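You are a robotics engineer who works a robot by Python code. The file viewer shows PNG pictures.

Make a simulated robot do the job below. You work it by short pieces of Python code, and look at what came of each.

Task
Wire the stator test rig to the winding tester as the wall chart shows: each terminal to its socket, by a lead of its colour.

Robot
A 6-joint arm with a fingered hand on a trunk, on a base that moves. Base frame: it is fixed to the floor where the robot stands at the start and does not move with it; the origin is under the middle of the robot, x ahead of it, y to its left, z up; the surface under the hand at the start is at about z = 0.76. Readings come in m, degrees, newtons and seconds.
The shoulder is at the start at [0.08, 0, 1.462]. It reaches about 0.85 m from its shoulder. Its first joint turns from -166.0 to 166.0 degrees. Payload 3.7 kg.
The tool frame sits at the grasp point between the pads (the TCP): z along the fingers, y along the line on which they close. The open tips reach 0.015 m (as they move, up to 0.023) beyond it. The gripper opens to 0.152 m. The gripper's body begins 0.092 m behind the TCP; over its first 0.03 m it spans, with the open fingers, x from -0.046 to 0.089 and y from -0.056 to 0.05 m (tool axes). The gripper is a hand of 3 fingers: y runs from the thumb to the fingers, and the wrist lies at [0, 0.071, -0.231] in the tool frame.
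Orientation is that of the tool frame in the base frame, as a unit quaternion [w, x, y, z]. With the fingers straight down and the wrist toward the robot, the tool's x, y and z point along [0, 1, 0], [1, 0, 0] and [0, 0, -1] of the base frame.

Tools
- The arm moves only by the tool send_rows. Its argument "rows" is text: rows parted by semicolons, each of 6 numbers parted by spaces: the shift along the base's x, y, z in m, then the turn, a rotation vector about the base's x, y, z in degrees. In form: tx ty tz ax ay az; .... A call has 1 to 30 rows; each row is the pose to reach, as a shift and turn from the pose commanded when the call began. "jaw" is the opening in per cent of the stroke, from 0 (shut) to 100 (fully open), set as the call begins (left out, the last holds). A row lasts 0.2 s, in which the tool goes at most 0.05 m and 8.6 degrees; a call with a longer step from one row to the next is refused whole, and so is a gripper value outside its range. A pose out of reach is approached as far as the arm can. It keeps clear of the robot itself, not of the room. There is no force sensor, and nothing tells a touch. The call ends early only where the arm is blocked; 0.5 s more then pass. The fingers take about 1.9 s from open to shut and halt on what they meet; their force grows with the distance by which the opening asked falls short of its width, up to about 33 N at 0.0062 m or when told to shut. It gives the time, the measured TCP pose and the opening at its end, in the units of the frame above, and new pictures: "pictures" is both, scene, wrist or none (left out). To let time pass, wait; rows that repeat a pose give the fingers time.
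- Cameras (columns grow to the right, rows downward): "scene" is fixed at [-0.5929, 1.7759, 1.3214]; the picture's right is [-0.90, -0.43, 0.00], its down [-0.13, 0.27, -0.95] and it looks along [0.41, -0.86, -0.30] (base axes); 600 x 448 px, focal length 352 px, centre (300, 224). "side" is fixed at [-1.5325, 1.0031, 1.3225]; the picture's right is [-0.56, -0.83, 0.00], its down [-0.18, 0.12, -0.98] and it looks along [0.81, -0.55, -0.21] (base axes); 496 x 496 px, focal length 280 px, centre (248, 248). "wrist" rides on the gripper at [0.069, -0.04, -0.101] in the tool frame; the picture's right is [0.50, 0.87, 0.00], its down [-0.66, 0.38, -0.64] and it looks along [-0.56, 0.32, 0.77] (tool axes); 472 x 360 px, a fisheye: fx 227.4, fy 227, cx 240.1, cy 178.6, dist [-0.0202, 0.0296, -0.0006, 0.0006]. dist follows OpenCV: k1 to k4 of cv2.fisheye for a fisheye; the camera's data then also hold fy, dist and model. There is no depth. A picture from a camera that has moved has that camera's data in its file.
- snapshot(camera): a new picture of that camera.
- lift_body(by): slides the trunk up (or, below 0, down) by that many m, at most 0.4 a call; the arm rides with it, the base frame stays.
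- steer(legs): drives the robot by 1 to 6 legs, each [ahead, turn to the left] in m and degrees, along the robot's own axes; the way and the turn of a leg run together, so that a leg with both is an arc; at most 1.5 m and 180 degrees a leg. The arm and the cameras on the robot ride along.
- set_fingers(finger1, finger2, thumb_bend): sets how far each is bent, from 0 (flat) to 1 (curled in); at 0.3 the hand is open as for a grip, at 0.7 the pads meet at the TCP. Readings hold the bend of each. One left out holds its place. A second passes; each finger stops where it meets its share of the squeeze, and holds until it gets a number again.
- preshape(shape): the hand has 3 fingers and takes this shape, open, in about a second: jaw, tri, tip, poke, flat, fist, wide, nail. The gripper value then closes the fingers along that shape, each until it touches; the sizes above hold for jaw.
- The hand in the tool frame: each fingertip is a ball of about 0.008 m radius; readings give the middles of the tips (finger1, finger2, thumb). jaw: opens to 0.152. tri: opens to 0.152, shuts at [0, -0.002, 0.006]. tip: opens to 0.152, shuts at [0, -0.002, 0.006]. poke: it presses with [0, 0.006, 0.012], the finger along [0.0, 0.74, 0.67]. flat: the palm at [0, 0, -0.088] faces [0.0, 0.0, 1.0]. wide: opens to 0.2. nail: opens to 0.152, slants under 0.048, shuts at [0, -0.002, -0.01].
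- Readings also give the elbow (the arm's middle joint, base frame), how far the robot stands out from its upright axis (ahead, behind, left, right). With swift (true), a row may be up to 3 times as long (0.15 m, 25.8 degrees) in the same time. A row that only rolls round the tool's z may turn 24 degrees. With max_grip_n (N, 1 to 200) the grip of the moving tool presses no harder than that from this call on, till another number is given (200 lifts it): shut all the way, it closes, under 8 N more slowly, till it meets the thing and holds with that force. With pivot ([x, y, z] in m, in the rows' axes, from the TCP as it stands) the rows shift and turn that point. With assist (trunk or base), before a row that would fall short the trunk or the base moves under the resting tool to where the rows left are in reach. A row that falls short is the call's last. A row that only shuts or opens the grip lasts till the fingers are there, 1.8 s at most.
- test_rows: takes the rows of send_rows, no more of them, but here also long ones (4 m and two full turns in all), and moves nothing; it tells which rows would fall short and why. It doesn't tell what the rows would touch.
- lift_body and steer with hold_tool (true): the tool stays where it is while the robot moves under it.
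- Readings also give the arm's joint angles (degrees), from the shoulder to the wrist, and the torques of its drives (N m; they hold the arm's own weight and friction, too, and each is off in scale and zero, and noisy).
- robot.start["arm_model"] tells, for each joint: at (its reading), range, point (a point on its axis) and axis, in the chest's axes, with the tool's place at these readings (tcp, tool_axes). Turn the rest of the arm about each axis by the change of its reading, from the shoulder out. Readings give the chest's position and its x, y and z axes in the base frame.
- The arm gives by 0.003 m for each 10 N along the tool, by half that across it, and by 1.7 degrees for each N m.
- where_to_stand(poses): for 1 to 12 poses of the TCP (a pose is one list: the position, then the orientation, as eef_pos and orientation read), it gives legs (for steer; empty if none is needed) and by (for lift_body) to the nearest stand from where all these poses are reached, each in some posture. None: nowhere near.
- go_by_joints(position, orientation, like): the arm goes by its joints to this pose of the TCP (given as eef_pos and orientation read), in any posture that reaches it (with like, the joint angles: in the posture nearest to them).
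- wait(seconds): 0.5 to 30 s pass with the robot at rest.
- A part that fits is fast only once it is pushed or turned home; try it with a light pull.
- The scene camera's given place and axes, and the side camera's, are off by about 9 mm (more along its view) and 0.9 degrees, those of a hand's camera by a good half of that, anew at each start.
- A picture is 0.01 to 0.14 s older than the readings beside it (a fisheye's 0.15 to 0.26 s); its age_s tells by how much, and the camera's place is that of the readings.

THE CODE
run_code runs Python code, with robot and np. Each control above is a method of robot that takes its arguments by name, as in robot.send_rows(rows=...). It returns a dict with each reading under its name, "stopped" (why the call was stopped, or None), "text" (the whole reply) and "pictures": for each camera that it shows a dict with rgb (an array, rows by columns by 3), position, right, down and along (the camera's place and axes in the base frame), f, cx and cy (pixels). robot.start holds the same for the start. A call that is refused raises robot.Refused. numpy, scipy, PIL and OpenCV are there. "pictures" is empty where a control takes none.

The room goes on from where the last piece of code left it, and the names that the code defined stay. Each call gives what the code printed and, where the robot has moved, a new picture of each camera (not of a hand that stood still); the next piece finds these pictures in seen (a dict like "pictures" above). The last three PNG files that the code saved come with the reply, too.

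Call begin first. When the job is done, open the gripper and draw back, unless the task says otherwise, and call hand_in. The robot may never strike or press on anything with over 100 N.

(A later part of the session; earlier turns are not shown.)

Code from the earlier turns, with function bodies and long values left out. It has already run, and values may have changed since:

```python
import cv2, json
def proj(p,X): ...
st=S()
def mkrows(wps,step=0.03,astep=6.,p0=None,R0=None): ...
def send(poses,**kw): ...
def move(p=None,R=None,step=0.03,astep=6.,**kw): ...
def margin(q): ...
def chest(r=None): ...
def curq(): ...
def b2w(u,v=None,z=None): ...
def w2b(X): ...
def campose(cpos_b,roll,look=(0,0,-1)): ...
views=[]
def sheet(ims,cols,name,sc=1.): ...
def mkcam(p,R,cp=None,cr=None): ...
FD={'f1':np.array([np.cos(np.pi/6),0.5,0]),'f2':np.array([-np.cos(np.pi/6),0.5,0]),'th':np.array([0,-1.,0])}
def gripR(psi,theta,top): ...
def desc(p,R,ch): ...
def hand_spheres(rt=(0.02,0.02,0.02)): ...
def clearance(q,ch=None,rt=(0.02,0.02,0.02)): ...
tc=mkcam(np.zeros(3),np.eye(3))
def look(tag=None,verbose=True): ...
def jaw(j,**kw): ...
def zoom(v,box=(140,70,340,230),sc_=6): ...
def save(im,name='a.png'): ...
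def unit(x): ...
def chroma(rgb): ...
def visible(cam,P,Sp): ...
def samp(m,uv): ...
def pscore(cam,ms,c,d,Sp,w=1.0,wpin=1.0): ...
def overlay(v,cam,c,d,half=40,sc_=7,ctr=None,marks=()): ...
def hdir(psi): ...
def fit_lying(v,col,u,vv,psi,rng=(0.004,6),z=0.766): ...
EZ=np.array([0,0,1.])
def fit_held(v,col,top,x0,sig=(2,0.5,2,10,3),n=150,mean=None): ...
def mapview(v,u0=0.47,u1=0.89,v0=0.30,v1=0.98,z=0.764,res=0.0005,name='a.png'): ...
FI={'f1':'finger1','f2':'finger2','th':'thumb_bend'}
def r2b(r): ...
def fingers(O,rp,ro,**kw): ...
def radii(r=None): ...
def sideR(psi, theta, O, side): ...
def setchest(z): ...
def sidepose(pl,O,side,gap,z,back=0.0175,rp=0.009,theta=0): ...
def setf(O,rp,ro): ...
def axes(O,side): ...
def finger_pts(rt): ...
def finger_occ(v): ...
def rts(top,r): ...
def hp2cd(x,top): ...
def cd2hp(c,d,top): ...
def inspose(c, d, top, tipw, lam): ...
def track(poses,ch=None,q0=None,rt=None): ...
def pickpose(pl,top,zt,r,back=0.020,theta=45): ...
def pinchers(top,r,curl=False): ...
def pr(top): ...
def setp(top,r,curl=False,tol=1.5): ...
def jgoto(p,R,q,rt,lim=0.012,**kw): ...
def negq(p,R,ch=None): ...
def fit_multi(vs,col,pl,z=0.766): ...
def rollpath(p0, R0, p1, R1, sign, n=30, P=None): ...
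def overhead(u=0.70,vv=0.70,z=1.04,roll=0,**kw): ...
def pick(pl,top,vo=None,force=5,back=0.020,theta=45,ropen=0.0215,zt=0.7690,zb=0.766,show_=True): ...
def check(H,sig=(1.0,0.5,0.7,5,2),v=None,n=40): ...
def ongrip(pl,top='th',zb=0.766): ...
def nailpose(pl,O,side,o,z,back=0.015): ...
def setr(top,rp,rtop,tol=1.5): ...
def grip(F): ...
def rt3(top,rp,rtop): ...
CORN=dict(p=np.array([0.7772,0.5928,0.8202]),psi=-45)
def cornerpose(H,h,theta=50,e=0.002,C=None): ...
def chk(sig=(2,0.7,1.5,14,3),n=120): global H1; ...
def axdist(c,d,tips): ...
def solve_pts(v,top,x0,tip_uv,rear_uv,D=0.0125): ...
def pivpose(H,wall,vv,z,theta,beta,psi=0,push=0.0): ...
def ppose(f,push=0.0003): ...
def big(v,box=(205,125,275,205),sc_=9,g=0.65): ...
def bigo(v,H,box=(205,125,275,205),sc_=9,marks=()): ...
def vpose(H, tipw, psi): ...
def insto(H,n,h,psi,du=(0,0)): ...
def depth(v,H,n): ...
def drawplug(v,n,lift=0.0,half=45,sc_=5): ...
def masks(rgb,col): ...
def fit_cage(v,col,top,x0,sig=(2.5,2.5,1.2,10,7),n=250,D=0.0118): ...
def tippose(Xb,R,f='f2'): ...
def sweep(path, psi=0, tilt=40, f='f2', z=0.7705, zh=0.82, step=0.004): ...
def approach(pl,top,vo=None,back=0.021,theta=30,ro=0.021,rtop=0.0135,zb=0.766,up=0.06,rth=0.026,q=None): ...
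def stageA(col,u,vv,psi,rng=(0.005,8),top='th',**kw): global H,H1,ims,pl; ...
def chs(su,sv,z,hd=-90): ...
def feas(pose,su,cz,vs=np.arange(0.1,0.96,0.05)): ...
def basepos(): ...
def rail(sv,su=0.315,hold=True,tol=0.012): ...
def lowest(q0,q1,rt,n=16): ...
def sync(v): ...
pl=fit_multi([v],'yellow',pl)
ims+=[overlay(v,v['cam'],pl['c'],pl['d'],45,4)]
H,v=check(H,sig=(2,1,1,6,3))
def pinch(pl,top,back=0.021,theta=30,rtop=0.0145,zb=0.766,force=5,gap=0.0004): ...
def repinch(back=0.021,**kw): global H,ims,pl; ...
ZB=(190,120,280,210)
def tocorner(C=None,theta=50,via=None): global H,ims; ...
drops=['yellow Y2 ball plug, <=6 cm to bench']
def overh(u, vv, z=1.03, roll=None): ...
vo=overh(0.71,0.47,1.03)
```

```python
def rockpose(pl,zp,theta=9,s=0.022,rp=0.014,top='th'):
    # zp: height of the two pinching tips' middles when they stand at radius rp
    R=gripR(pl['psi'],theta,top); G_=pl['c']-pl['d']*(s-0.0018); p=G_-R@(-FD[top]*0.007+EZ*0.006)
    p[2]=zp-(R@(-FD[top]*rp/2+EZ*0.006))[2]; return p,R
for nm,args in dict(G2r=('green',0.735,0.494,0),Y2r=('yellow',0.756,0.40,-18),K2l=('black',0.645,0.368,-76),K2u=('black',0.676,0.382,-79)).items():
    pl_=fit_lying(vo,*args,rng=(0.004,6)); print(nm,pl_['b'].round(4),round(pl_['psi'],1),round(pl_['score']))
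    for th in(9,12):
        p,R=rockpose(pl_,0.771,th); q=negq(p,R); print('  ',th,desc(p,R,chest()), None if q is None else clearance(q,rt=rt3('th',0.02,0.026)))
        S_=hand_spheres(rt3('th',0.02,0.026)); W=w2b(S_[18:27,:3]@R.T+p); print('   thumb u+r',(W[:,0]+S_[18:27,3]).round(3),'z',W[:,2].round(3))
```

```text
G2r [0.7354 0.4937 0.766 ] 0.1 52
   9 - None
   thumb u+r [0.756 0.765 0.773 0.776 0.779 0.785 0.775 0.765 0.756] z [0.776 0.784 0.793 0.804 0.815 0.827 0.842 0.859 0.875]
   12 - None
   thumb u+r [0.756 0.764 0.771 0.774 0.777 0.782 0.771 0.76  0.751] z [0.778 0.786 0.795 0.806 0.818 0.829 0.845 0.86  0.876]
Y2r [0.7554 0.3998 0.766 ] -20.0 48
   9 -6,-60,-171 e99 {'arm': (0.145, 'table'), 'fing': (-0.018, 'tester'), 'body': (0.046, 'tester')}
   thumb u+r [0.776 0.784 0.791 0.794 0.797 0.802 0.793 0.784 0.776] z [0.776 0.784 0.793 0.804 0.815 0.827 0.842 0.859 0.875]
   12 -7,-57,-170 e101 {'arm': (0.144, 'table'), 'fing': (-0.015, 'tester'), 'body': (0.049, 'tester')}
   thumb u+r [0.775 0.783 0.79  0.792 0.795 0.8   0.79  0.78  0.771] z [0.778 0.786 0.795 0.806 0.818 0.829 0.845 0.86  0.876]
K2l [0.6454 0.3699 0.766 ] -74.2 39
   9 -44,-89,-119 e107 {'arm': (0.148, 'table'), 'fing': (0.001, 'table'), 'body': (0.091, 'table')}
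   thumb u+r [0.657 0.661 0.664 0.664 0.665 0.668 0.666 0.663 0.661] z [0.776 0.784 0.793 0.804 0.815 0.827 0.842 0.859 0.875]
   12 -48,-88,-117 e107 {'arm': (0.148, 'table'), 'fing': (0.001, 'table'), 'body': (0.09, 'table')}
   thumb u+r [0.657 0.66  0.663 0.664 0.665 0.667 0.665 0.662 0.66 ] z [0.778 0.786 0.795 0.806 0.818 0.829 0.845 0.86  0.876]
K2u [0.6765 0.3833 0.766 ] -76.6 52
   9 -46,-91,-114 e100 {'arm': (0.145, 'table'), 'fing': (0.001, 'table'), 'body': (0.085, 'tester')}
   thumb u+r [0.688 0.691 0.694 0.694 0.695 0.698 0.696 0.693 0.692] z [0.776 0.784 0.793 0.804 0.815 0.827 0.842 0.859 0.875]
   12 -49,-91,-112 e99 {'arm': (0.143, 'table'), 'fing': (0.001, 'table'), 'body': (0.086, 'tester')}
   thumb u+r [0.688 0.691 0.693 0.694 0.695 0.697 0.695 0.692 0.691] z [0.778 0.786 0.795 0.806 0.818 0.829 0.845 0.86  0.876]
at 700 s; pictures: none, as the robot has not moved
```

```python
pl=fit_lying(vo,'black',0.645,0.368,-76,rng=(0.004,6))
rt=rt3('th',0.020,0.027); p,R=rockpose(pl,0.79); ph=p+[0,0,0.07]; q=negq(ph,R)
print(q.round(),lowest(curq(),q,rt))
setr('th',0.020,0.027); jgoto(ph,R,q,rt); move(p,R,step=0.015); v=look(); sync(v)
pl=fit_multi([v],'black',pl); print(pl['b'].round(4),round(pl['psi'],1),round(pl['score'])); ims=[overlay(v,v['cam'],pl['c'],pl['d'],45,4)]
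move(*rockpose(pl,0.779),step=0.005,astep=3); v=look(); sync(v)
pl=fit_multi([v],'black',pl); print(pl['b'].round(4),round(pl['psi'],1),round(pl['score'])); ims+=[overlay(v,v['cam'],pl['c'],pl['d'],45,4)]
for z in(0.776,0.774,0.773,0.772,0.771,0.770):
    move(*rockpose(pl,z),step=0.003); v=look(verbose=False); lag=(v['p']-v['cp'])[2]; print(z,'lag %.1f'%(lag*1000),v['nf'],st.r['joint torques'][:4],radii())
    ims.append(overlay(v,v['cam'],pl['c'],pl['d'],45,4,ctr=(235,165)))
    if lag>0.0022: break
sheet(ims,4,'a.png')
```

```text
[  92.   10.    0.  121.  -46. -103. -133.] [0.87  0.868 0.865 0.863 0.861 0.859 0.857 0.855 0.854 0.852 0.851 0.851
 0.85  0.85  0.85  0.85  0.851]
loc n=1  true-cmd mm [-1.2 -0.5 -1. ] deg [0.19 0.13 0.23] true-read [0. 0. 0.]
[0.645 0.37  0.766] -77.6 47
loc n=0  true-cmd mm [ 0.9 -0.8 -0.3] deg [-0.21 -0.22  0.08] true-read [0. 0. 0.]
[0.6453 0.3698 0.766 ] -77.1 38
0.776 lag 0.6 0 [1.65, 7.87, -0.41, 4.61] [(20.3, 6.0), (20.6, 6.7), (27.5, 5.7)]
0.774 lag 1.1 0 [0.8, 6.63, -0.19, 5.2] [(20.3, 6.0), (20.6, 6.7), (27.5, 5.7)]
0.773 lag 0.2 0 [1.33, 7.26, -0.5, 4.55] [(20.3, 6.0), (20.6, 6.7), (27.5, 5.7)]
0.772 lag 0.1 0 [1.33, 7.02, -0.3, 4.72] [(20.3, 6.0), (20.6, 6.7), (27.5, 5.7)]
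0.771 lag 0.1 0 [1.0, 7.84, -0.36, 4.76] [(20.3, 6.0), (20.6, 6.7), (27.5, 5.7)]
0.77 lag 1.1 0 [1.33, 6.8, -0.13, 5.33] [(20.3, 6.0), (20.6, 6.7), (27.5, 5.7)]
at 713 s; pictures: scene, wrist, side, a.png
```

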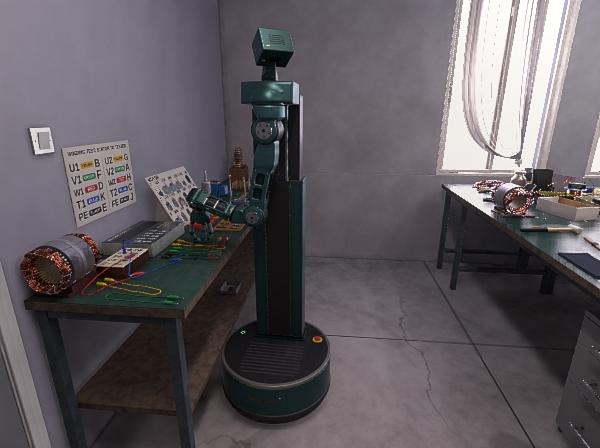

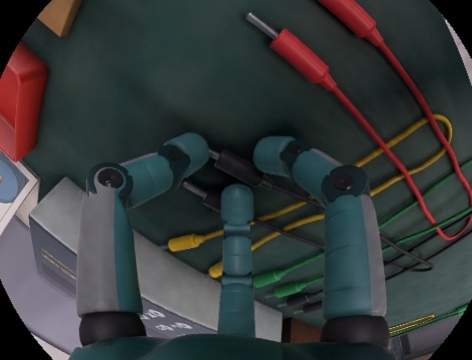

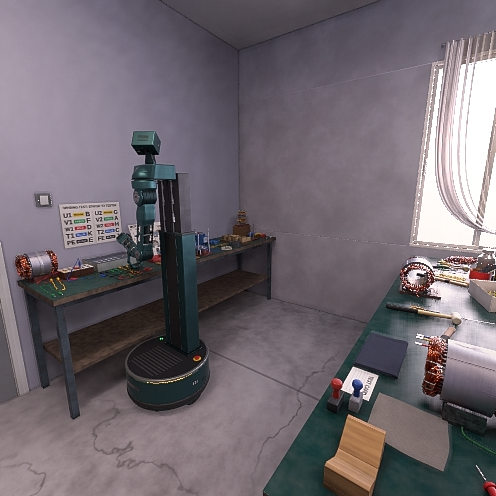

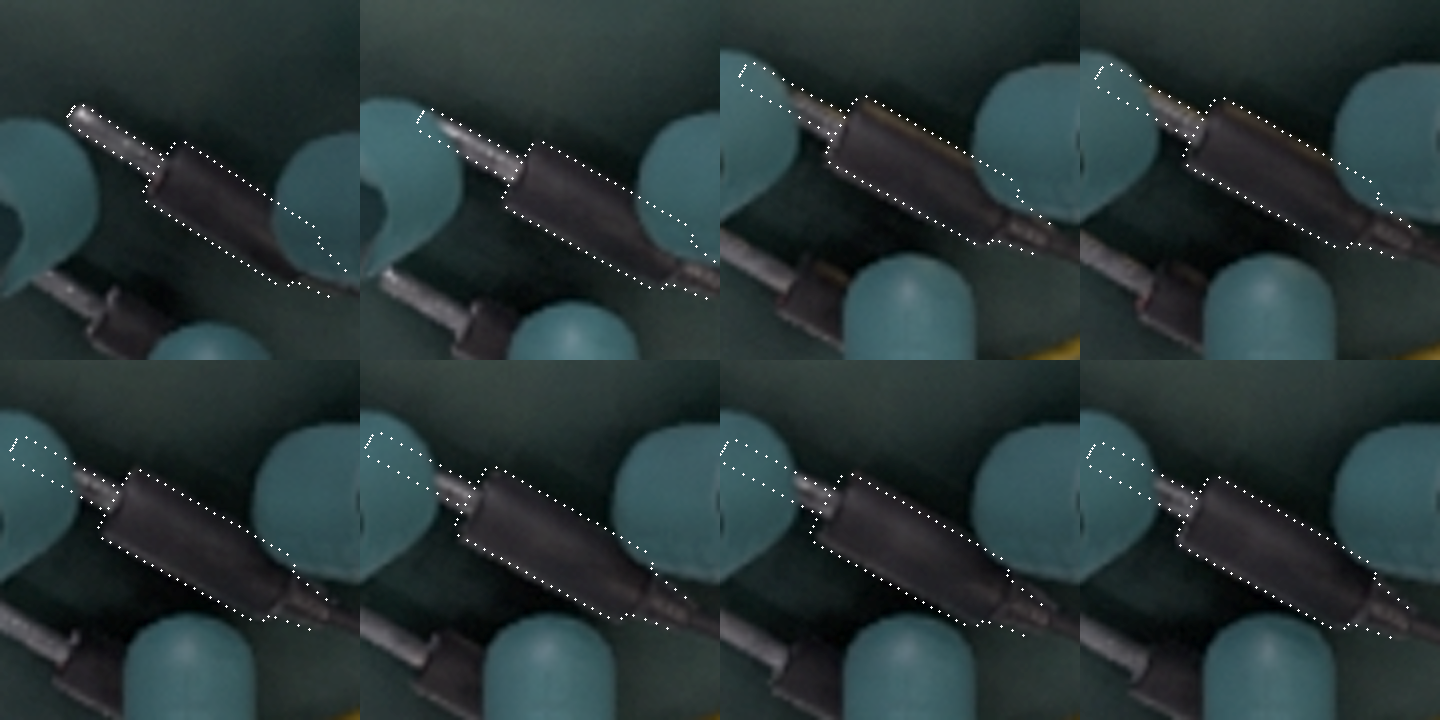

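```python
ims=[]
for z,th in((0.769,9),(0.768,9),(0.769,7),(0.769,5),(0.769,3),(0.769,1)):
    move(*rockpose(pl,z,th),step=0.003); v=look(verbose=False); lag=(v['p']-v['cp'])[2]; print(z,th,'lag %.1f'%(lag*1000),v['nf'],st.r['joint torques'][:4],radii())
    ims.append(overlay(v,v['cam'],pl['c'],pl['d'],45,5,ctr=(235,165)))
    if lag>0.0028: break
sheet(ims,3,'a.png')
```

```text
0.769 9 lag 2.4 0 [1.02, 6.49, -0.62, 4.44] [(17.8, 6.9), (18.3, 7.7), (27.5, 5.7)]
0.768 9 lag 3.3 0 [1.28, 5.54, -1.6, 3.39] [(17.8, 6.9), (18.3, 7.7), (27.5, 5.7)]
at 715 s; pictures: scene, wrist, side, a.png
```

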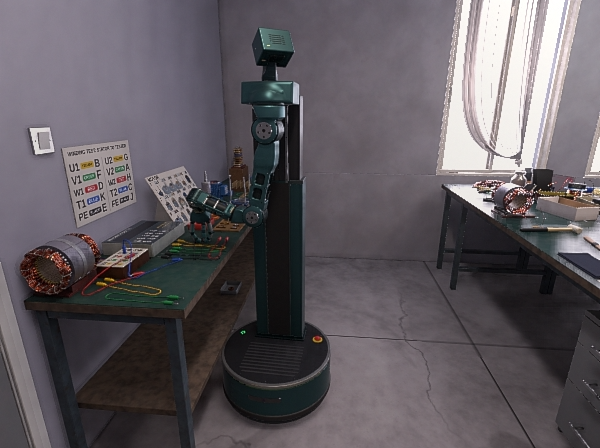

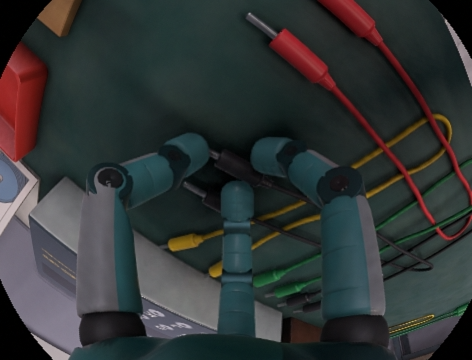

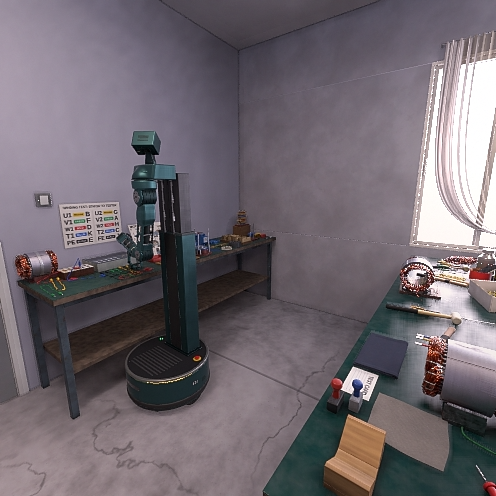

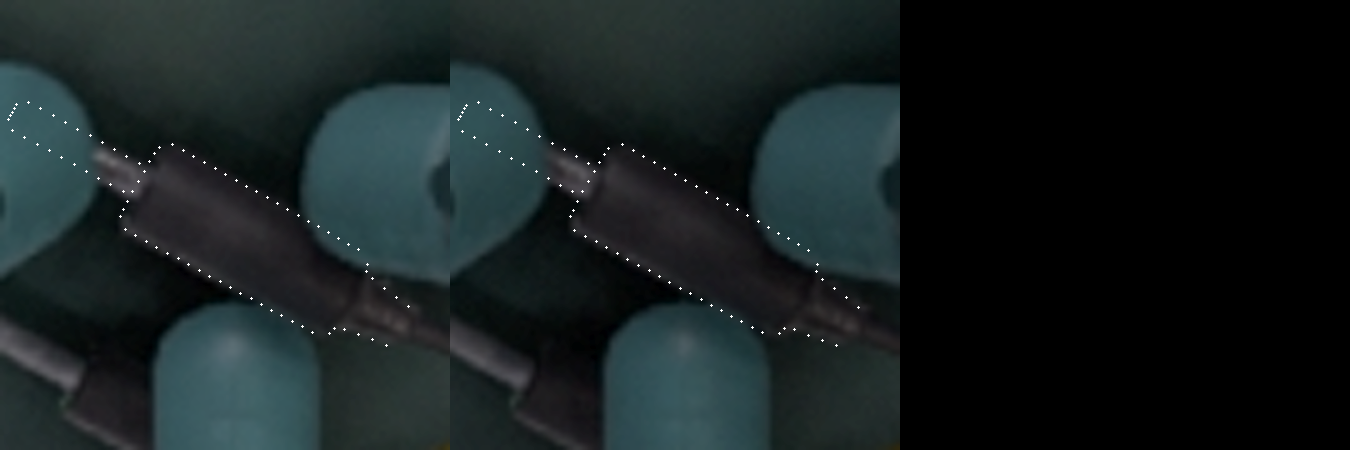

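```python
ims=[]
for z,th in((0.772,9),(0.772,7),(0.772,5),(0.772,3.5),(0.772,2),(0.772,0.5)):
    move(*rockpose(pl,z,th),step=0.003); v=look(verbose=False); lag=(v['p']-v['cp'])[2]; print(z,th,'lag %.1f'%(lag*1000),v['nf'],st.r['joint torques'][:4],radii())
    ims.append(overlay(v,v['cam'],pl['c'],pl['d'],45,5,ctr=(235,165)))
    if lag>0.0028: break
sheet(ims,3,'a.png')
```

```text
0.772 9 lag 1.1 0 [0.67, 7.25, -0.55, 5.14] [(19.8, 6.7), (20.7, 6.3), (27.5, 5.7)]
0.772 7 lag 1.2 0 [0.88, 7.12, -0.18, 5.54] [(19.8, 6.7), (20.7, 6.3), (27.5, 5.7)]
0.772 5 lag 1.9 0 [1.29, 8.27, -0.6, 5.89] [(19.8, 6.7), (20.7, 6.3), (27.5, 5.7)]
0.772 3.5 lag 0.6 0 [0.74, 7.34, -0.96, 4.38] [(19.8, 6.7), (20.7, 6.3), (27.5, 5.7)]
0.772 2 lag 1.5 0 [1.23, 7.44, -0.69, 4.7] [(19.8, 6.7), (20.7, 6.3), (28.6, 6.1)]
0.772 0.5 lag 1.1 0 [0.51, 7.2, -1.15, 4.82] [(19.8, 6.7), (20.7, 6.3), (26.1, 5.4)]
at 723 s; pictures: scene, wrist, side, a.png
```

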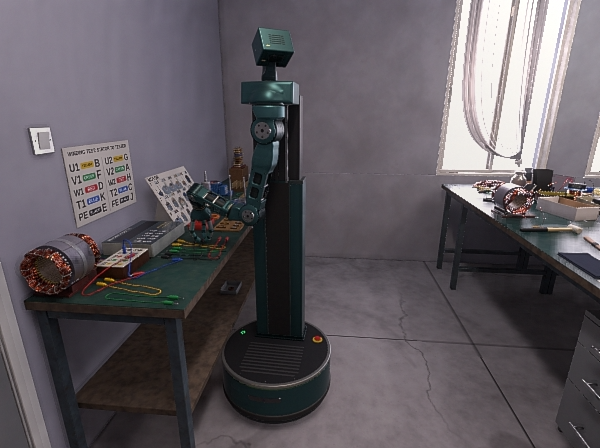

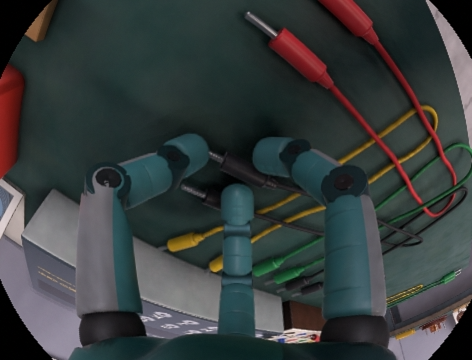

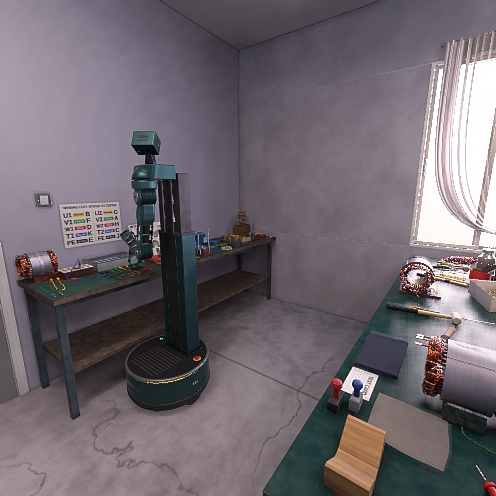

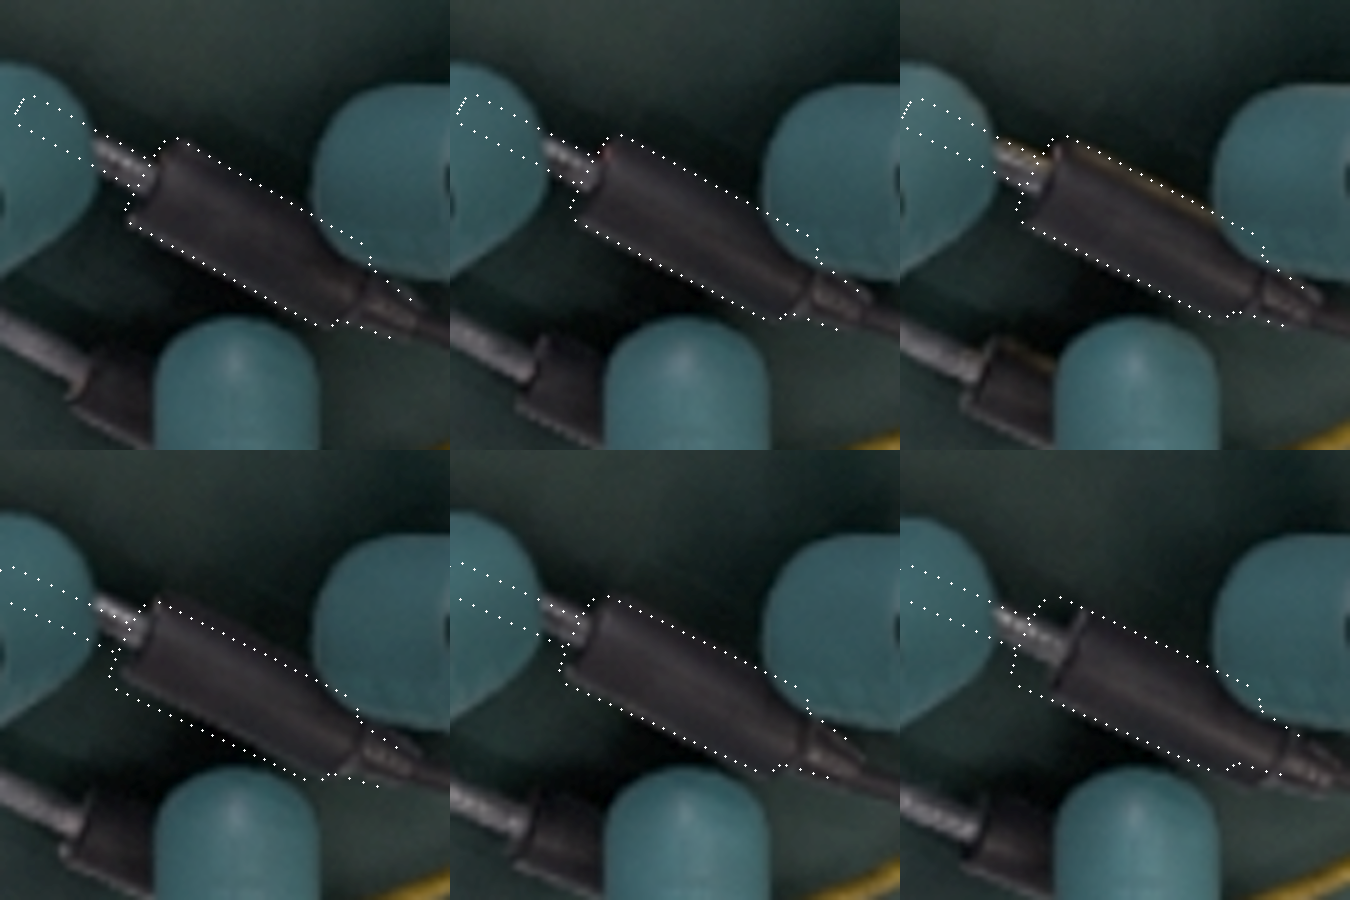

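```python
ims=[]
for v in views[-6:]:
    p_=fit_multi([v],'black',pl); T=v['p']+v['R']@np.array([0,-0.0272,0.006]); W=T-p_['c']; l=np.cross(EZ,p_['d'])
    print('thumb ahead %.1f left %.1f up %.1f'%(W@p_['d']*1000,W@l*1000,W[2]*1000),p_['b'].round(4),round(p_['psi'],1),round(p_['score']))
v=views[-1]
im=big(v,(160,110,300,220),8)
for tp in v['tips']:
    uv=(proj(tc,np.array(tp))-[160,110]+0.5)*8; rr=0.008/np.linalg.norm(np.array(tp)-tc['position'])*227*8
    cv2.circle(im,(int(uv[0]),int(uv[1])),int(rr),(255,255,0),1)
save(im)
```

```text
thumb ahead 13.7 left -0.6 up 12.3 [0.6453 0.3705 0.766 ] -77.6 34
thumb ahead 13.7 left -0.5 up 11.2 [0.6453 0.371  0.766 ] -76.9 31
thumb ahead 14.0 left -1.1 up 10.9 [0.6455 0.3712 0.766 ] -77.0 30
thumb ahead 13.6 left 0.5 up 8.6 [0.643 0.37  0.766] -78.7 33
thumb ahead 13.6 left 0.8 up 8.6 [0.6439 0.3703 0.766 ] -81.5 32
thumb ahead 17.2 left 0.4 up 7.4 [0.644  0.3736 0.766 ] -80.4 34
at 723 s; pictures: a.png
```

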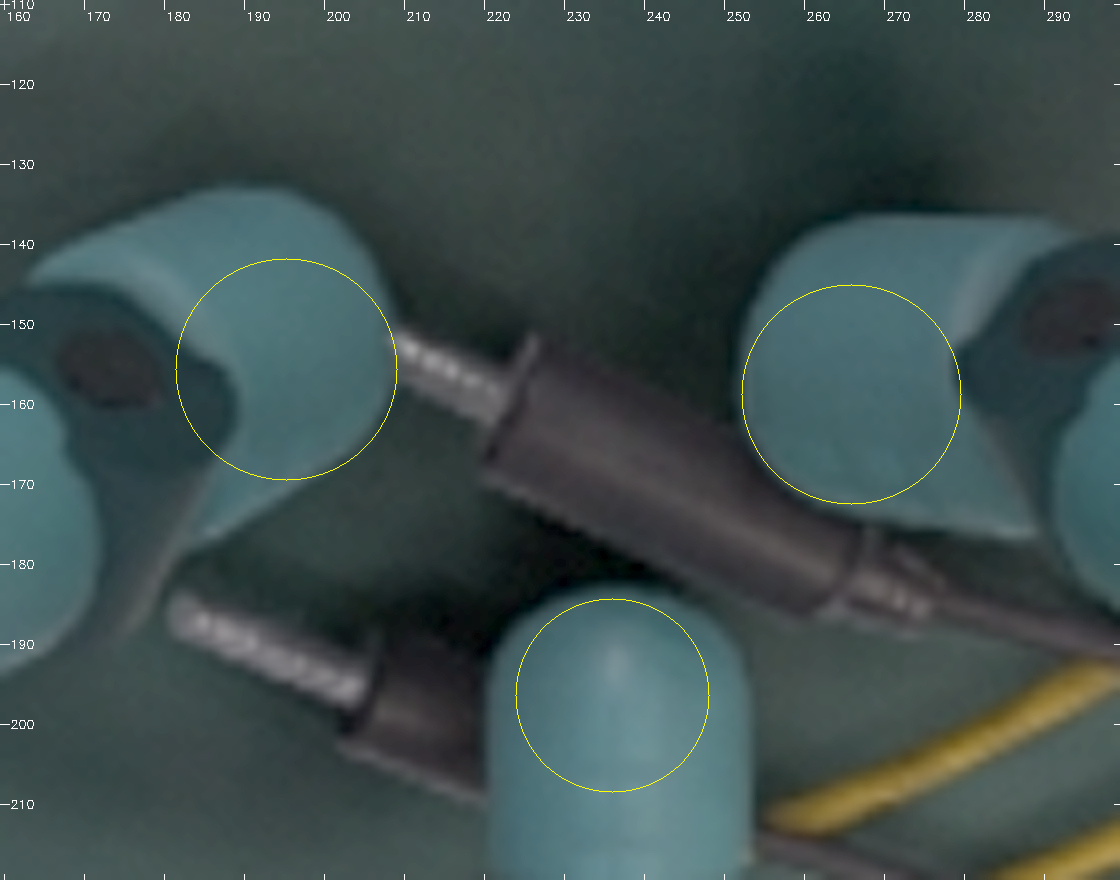

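```python
move(*rockpose(pl,0.783,0),step=0.004); setr('th',0.020,0.024); v=look(); sync(v)
pl=fit_multi([v],'black',pl); print(pl['b'].round(4),round(pl['psi'],1),round(pl['score']),radii()); ims=[]
for z in(0.780,0.778,0.777,0.776,0.775,0.774,0.773,0.772):
    move(*rockpose(pl,z,0),step=0.003); v=look(verbose=False); lag=(v['p']-v['cp'])[2]
    cam=mkcam(v['cp'],v['cR']); v2=dict(v,cam=cam,p=v['cp'],R=v['cR']); p_=fit_multi([v2],'black',pl)
    print(z,'lag %.1f'%(lag*1000),st.r['joint torques'][:4],radii(),p_['b'].round(4),round(p_['psi'],1))
    ims.append(overlay(v,cam,pl['c'],pl['d'],45,4,ctr=(235,165)))
sheet(ims,4,'a.png')
```

```text
loc n=0  true-cmd mm [-0.6  1.2  0.3] deg [ 0.11 -0.01 -0.37] true-read [0. 0. 0.]
[0.6443 0.3742 0.766 ] -77.5 33 [(19.8, 6.7), (20.7, 6.3), (25.2, 5.6)]
0.78 lag -0.4 [1.62, 8.2, -0.16, 4.88] [(19.8, 6.7), (20.7, 6.3), (25.2, 5.6)] [0.6437 0.3741 0.766 ] -77.9
0.778 lag 1.1 [0.78, 7.87, -1.07, 5.13] [(19.8, 6.7), (20.7, 6.3), (25.2, 5.6)] [0.6442 0.3741 0.766 ] -76.7
0.777 lag 0.7 [0.87, 8.03, -0.5, 4.84] [(19.8, 6.7), (20.7, 6.3), (25.2, 5.6)] [0.6435 0.3751 0.766 ] -77.5
0.776 lag 0.0 [1.11, 7.9, -0.67, 5.04] [(19.8, 6.7), (20.7, 6.3), (25.2, 5.6)] [0.644  0.3741 0.766 ] -78.7
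0.775 lag 1.1 [0.82, 7.88, -0.08, 5.24] [(19.8, 6.7), (20.7, 6.3), (25.2, 5.6)] [0.6439 0.3737 0.766 ] -81.2
0.774 lag 1.6 [0.93, 7.64, -0.17, 4.38] [(19.8, 6.7), (20.7, 6.3), (27.1, 6.7)] [0.6435 0.3748 0.766 ] -84.0
0.773 lag 0.4 [0.85, 7.17, -0.03, 4.82] [(19.8, 6.7), (20.7, 6.3), (23.9, 5.8)] [0.6434 0.383  0.766 ] -80.9
0.772 lag -1.3 [1.15, 7.34, -0.77, 4.6] [(19.8, 6.7), (20.7, 6.3), (27.4, 7.9)] [0.6443 0.3838 0.766 ] -80.6
at 736 s; pictures: scene, wrist, side, a.png
```

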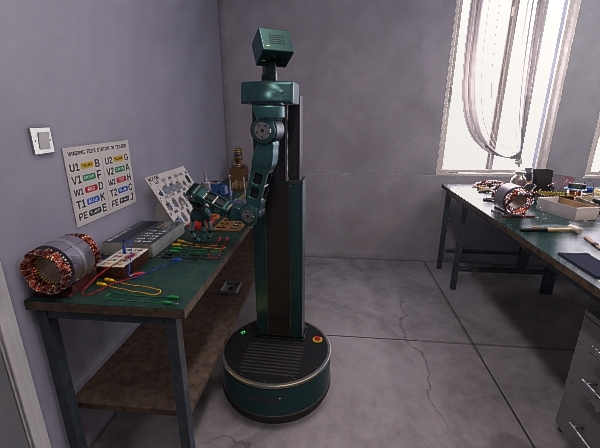

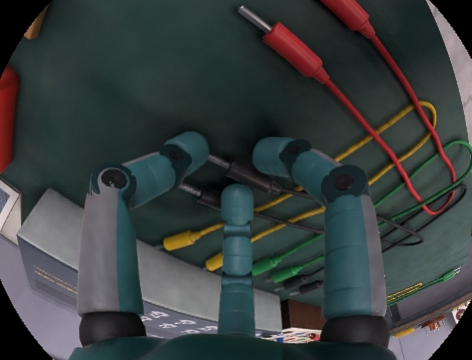

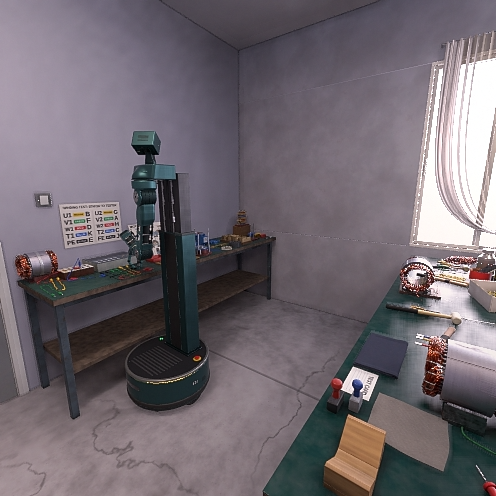

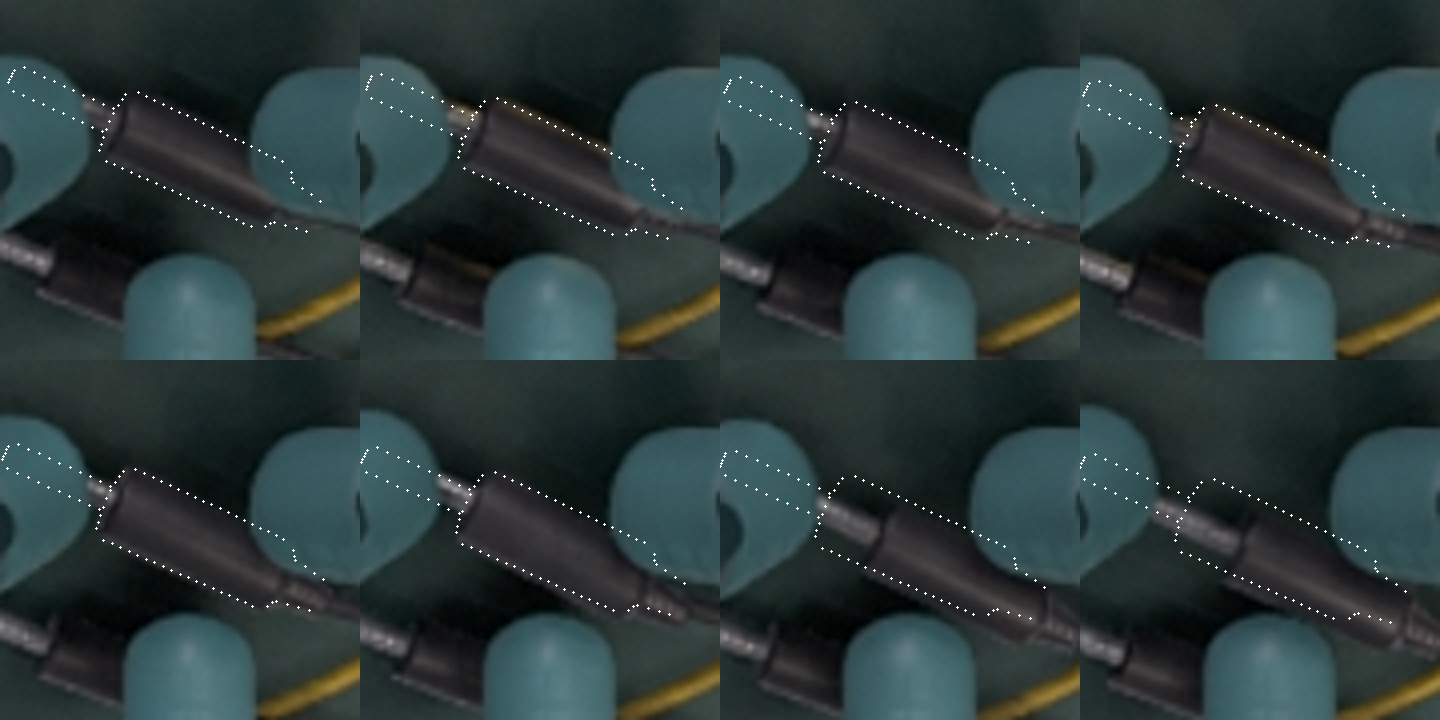

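```python
def rock(pl,theta=5,s=0.023,dpsi=-4.3,z0=0.7752,zmin=0.7700):
    global ims
    move(*rockpose(pl,0.7775,theta,s),step=0.004,astep=3); v=look(verbose=False); sync(v)
    pl=fit_multi([v],pl['col'],pl); print('plug',pl['b'].round(4),round(pl['psi'],1),round(pl['score']),v['nf'],radii()); ims.append(overlay(v,v['cam'],pl['c'],pl['d'],45,4,ctr=(235,165)))
    p_=pl; ref=None
    for z in np.arange(z0,zmin-1e-6,-0.0006):
        move(*rockpose(pl,z,theta,s),step=0.003); v=look(verbose=False); lag=(v['p']-v['cp'])[2]
        cam=mkcam(v['cp'],v['cR']); v2=dict(v,cam=cam,p=v['cp'],R=v['cR']); p_=fit_multi([v2],pl['col'],p_)
        if ref is None: ref=(p_['psi']+pl['psi'])/2
        dp=p_['psi']-ref; bk=(pl['c']-p_['c'])@pl['d']
        print('  z %.4f lag %.1f dpsi %.1f back %.1f'%(z,lag*1000,dp,bk*1000),st.r['joint torques'][1])
        if dp<dpsi or bk>0.003: break
    ims.append(overlay(v,cam,pl['c'],pl['d'],45,4,ctr=(235,165)))
    return pl,dp,bk
move(*rockpose(pl,0.785,5),step=0.004); setr('th',0.0185,0.025); v=look(); sync(v)
pl=fit_lying(v,'black',0.644,0.384,-79,rng=(0.004,6)); print(pl['b'].round(4),round(pl['psi'],1),round(pl['score']),radii()); ims=[]
move(*rockpose(pl,0.785,5,0.023),step=0.004)
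pl,dp,bk=rock(pl)
if bk<0.003:
    grip(6); pinchers('th',0.007); st.r=robot.wait(seconds=0.5); v=look(verbose=False); print(radii()); ims.append(zoom(v,ZB,4))
    move(st.p+[0,0,0.010],step=0.003); v=look(verbose=False); print(radii()); ims.append(zoom(v,ZB,4))
    H=fit_held(v,'black','th',[-2,0,23,75,0],sig=(2,1,1.5,6,3)); print(H['x'].round(1),H['score']); ims.append(overlay(v,tc,H['c'],H['d'],45,4,ctr=(235,165)))
sheet(ims,3,'a.png',1.2)
```

```text
loc n=0  true-cmd mm [ 0.2 -0.6  0.5] deg [-0.01  0.14  0.06] true-read [0. 0. 0.]
[0.6456 0.3852 0.766 ] -78.3 39 [(19.8, 6.7), (20.7, 6.3), (25.1, 5.3)]
plug [0.6461 0.3833 0.766 ] -76.7 29 0 [(19.8, 6.7), (20.7, 6.3), (25.1, 5.3)]
  z 0.7752 lag 1.5 dpsi -0.2 back -0.2 7.1
  z 0.7746 lag 2.1 dpsi -0.4 back -0.1 7.6
  z 0.7740 lag 0.0 dpsi -0.2 back -0.3 7.42
  z 0.7734 lag 0.6 dpsi -0.3 back -0.5 7.3
  z 0.7728 lag 1.1 dpsi -0.3 back -0.2 6.83
  z 0.7722 lag 0.1 dpsi -3.7 back -0.1 7.07
  z 0.7716 lag 0.8 dpsi -2.9 back -0.4 7.03
  z 0.7710 lag 0.9 dpsi -4.8 back 0.3 6.99
[(13.4, 7.2), (14.7, 6.9), (25.8, 6.0)]
[(14.1, 8.6), (14.7, 6.9), (25.8, 6.0)]
[-4.6  0.9 21.6 85.1 -1.4] 20.516593851823078
at 757 s; pictures: scene, wrist, side, a.png
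```

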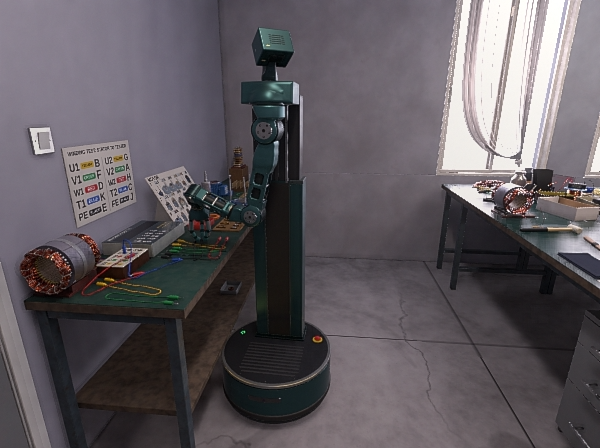

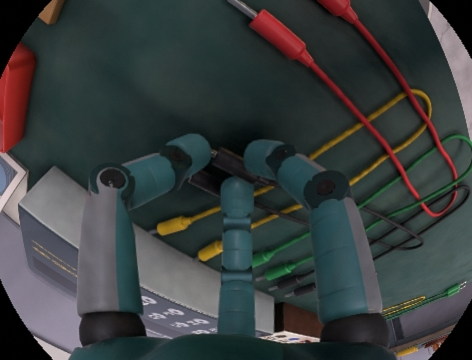

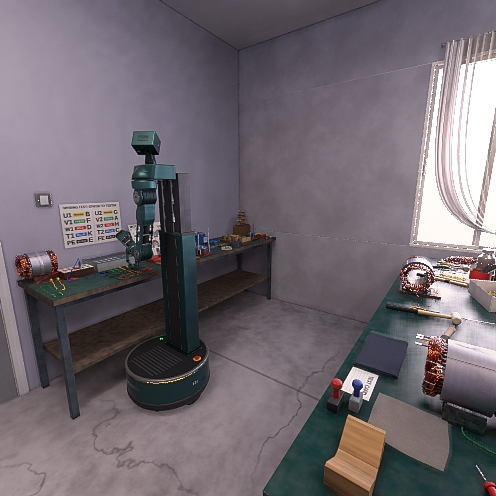

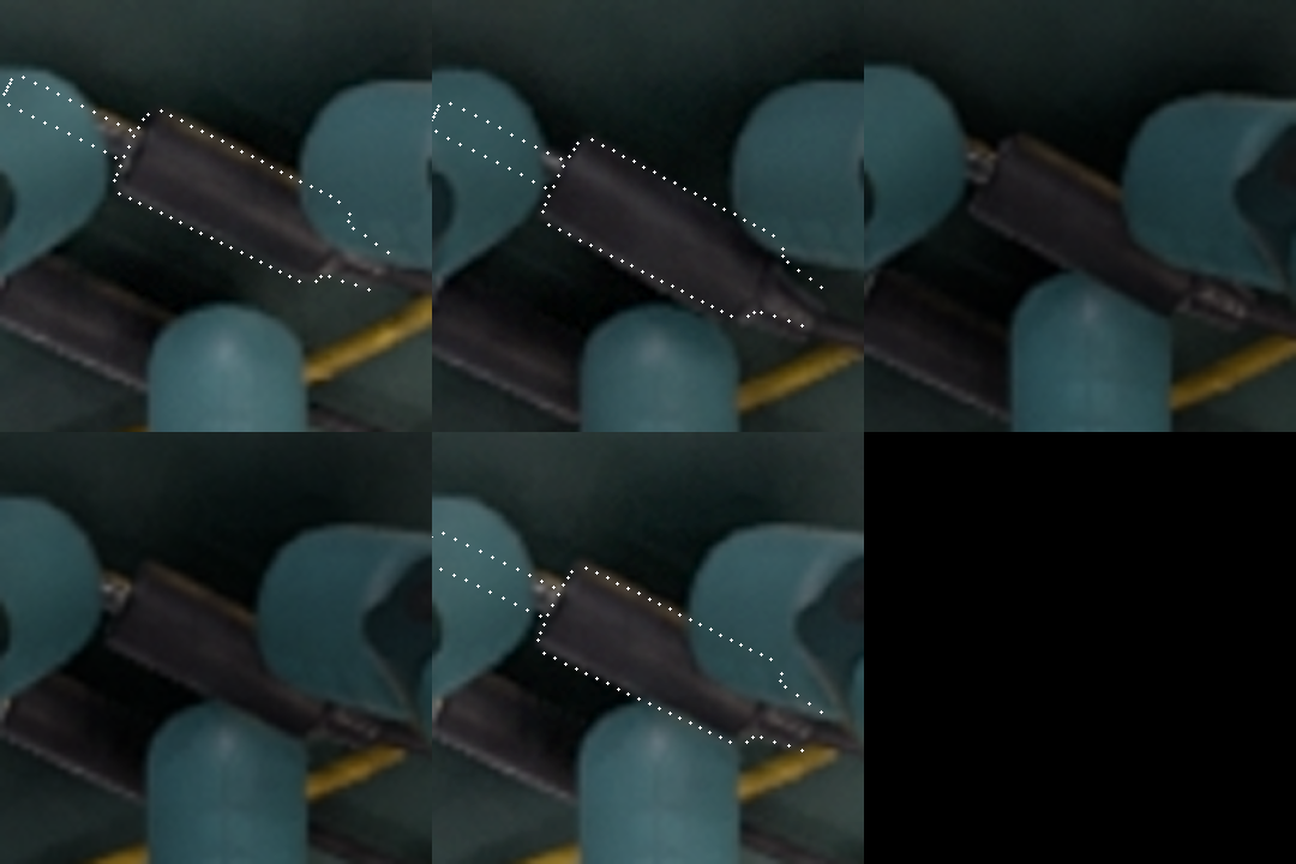

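```python
ims=[]
for F in (6,9,12,16,22):
    grip(F); pinchers('th',0.007); st.r=robot.wait(seconds=1.5)
    print(F,end=' '); H1,v=check(H,sig=(2,1,1.5,6,3)); ims.append(overlay(v,tc,H1['c'],H1['d'],45,4,ctr=(235,165)))
    if np.mean([x[0] for x in radii()[:2]])<11.5: break
sheet(ims,3,'a.png',1.2)
```

```text
6 t 760.4 [-4.8  2.3 22.1 87.5 -1.7] 22 [(13.1, 7.5), (14.5, 8.1), (25.8, 6.0)]
9 t 763.6 [-4.9  0.8 21.6 89.4 -1.9] 18 [(12.4, 8.6), (14.5, 8.1), (25.8, 6.0)]
12 t 767.2 [-4.1  1.  22.8 89.6 -2.1] 12 [(10.3, 7.6), (14.2, 8.5), (24.8, 6.5)]
16 t 771.0 [-6.1  1.3 22.6 79.6  1.2] 7 [(7.7, 6.2), (9.8, 6.6), (24.8, 6.5)]
at 771 s; pictures: scene, wrist, side, a.png
```

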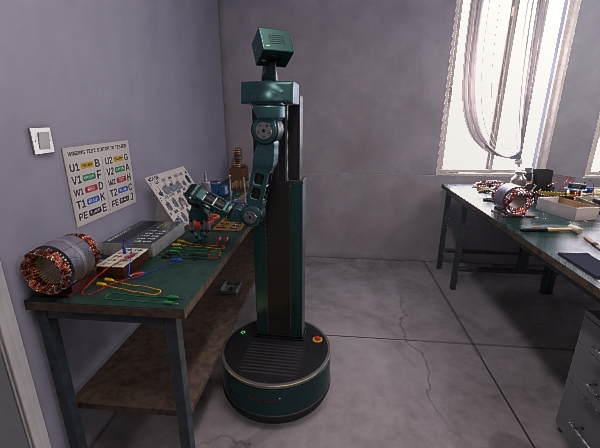

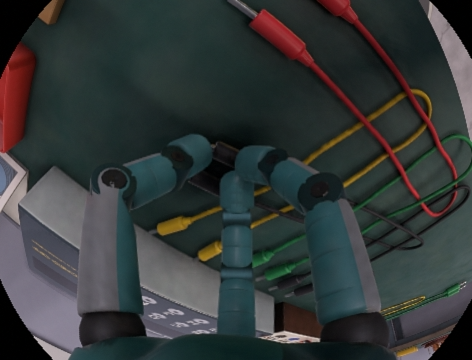

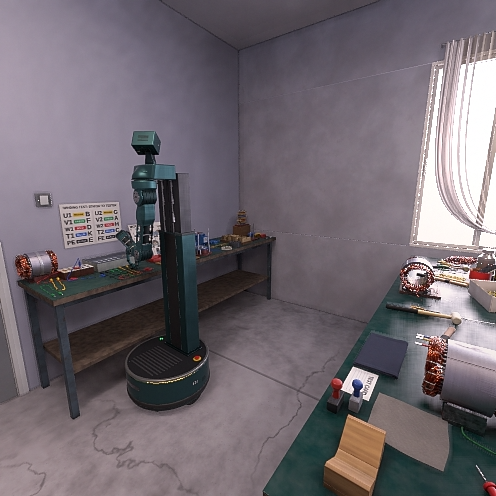

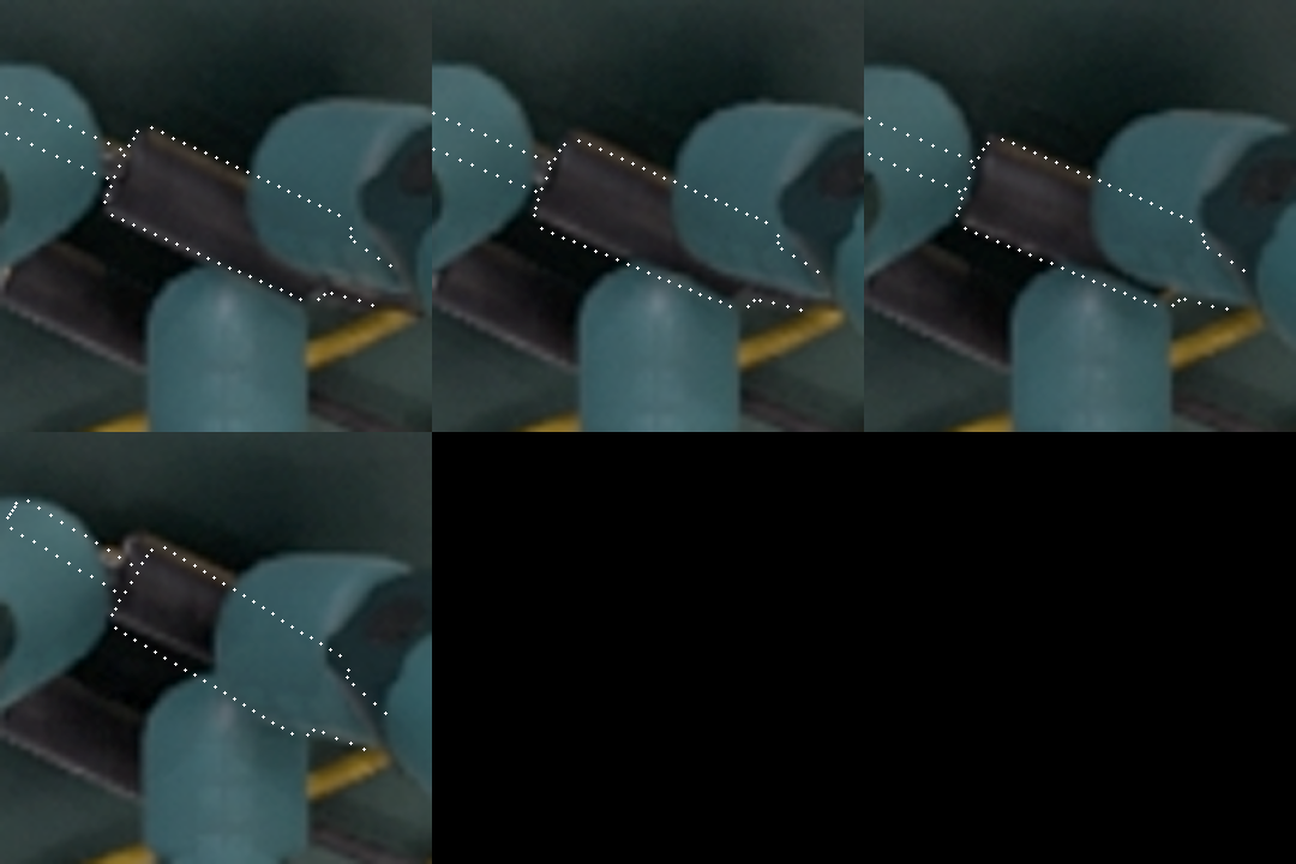

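```python
drops.append('black K2 ball plug, 1 cm, squeeze test')
grip(200); setr('th',0.0185,0.025); move(*rockpose(pl,0.785,5,0.023),step=0.004); v=look(); sync(v)
pl=fit_lying(v,'black',pl['b'][0],pl['b'][1],pl['psi'],rng=(0.006,10)); print(pl['b'].round(4),round(pl['psi'],1),round(pl['score']),radii()); ims=[]
move(*rockpose(pl,0.785,5,0.023),step=0.004,astep=3)
pl,dp,bk=rock(pl,z0=0.7740)
zp=(st.p+st.R@(-FD['th']*0.007+EZ*0.006))[2]; print('zp',zp)
if bk<0.003:
    grip(4); pinchers('th',0.007); st.r=robot.wait(seconds=0.5); v=look(verbose=False); print(radii()); ims.append(overlay(v,v['cam'],pl['c'],pl['d'],45,4,ctr=(235,165)))
    for th in (3.5,2,0.5):
        move(*rockpose(pl,zp,th,0.023)); v=look(verbose=False); cam=mkcam(v['cp'],v['cR']); p_=fit_multi([dict(v,cam=cam,p=v['cp'],R=v['cR'])],'black',pl)
        print(th,'lag %.1f dpsi %.1f back %.1f'%((v['p']-v['cp'])[2]*1000,p_['psi']-pl['psi'],(pl['c']-p_['c'])@pl['d']*1000),st.r['joint torques'][1],radii()); ims.append(overlay(v,cam,pl['c'],pl['d'],45,4,ctr=(235,165)))
sheet(ims,3,'a.png',1.2)
```

```text
loc n=0  true-cmd mm [-0.5  1.3  0.6] deg [-0.02  0.05 -0.32] true-read [0. 0. 0.]
[0.6483 0.3822 0.766 ] -76.2 29 [(19.3, 6.0), (19.7, 6.4), (24.8, 6.5)]
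plug [0.6473 0.3832 0.766 ] -75.0 27 0 [(19.3, 6.0), (19.7, 6.4), (24.8, 6.5)]
  z 0.7740 lag 0.9 dpsi -0.2 back -0.1 6.68
  z 0.7734 lag 0.2 dpsi 0.0 back -0.0 7.48
  z 0.7728 lag -0.1 dpsi -2.8 back 0.3 6.9
  z 0.7722 lag 0.5 dpsi -3.0 back -1.2 6.95
  z 0.7716 lag 0.2 dpsi -4.7 back -0.3 7.43
zp 0.7715999999999998
[(15.1, 7.0), (14.9, 6.8), (23.7, 6.0)]
3.5 lag 0.4 dpsi -0.6 back -0.3 6.68 [(15.1, 7.0), (14.9, 6.8), (26.1, 5.4)]
2 lag 1.2 dpsi -4.3 back 0.9 6.4 [(15.1, 7.0), (14.9, 6.8), (25.9, 5.9)]
0.5 lag 2.3 dpsi -1.9 back 1.2 6.57 [(15.1, 7.0), (14.9, 6.8), (24.0, 6.1)]
at 790 s; pictures: scene, wrist, side, a.png
```

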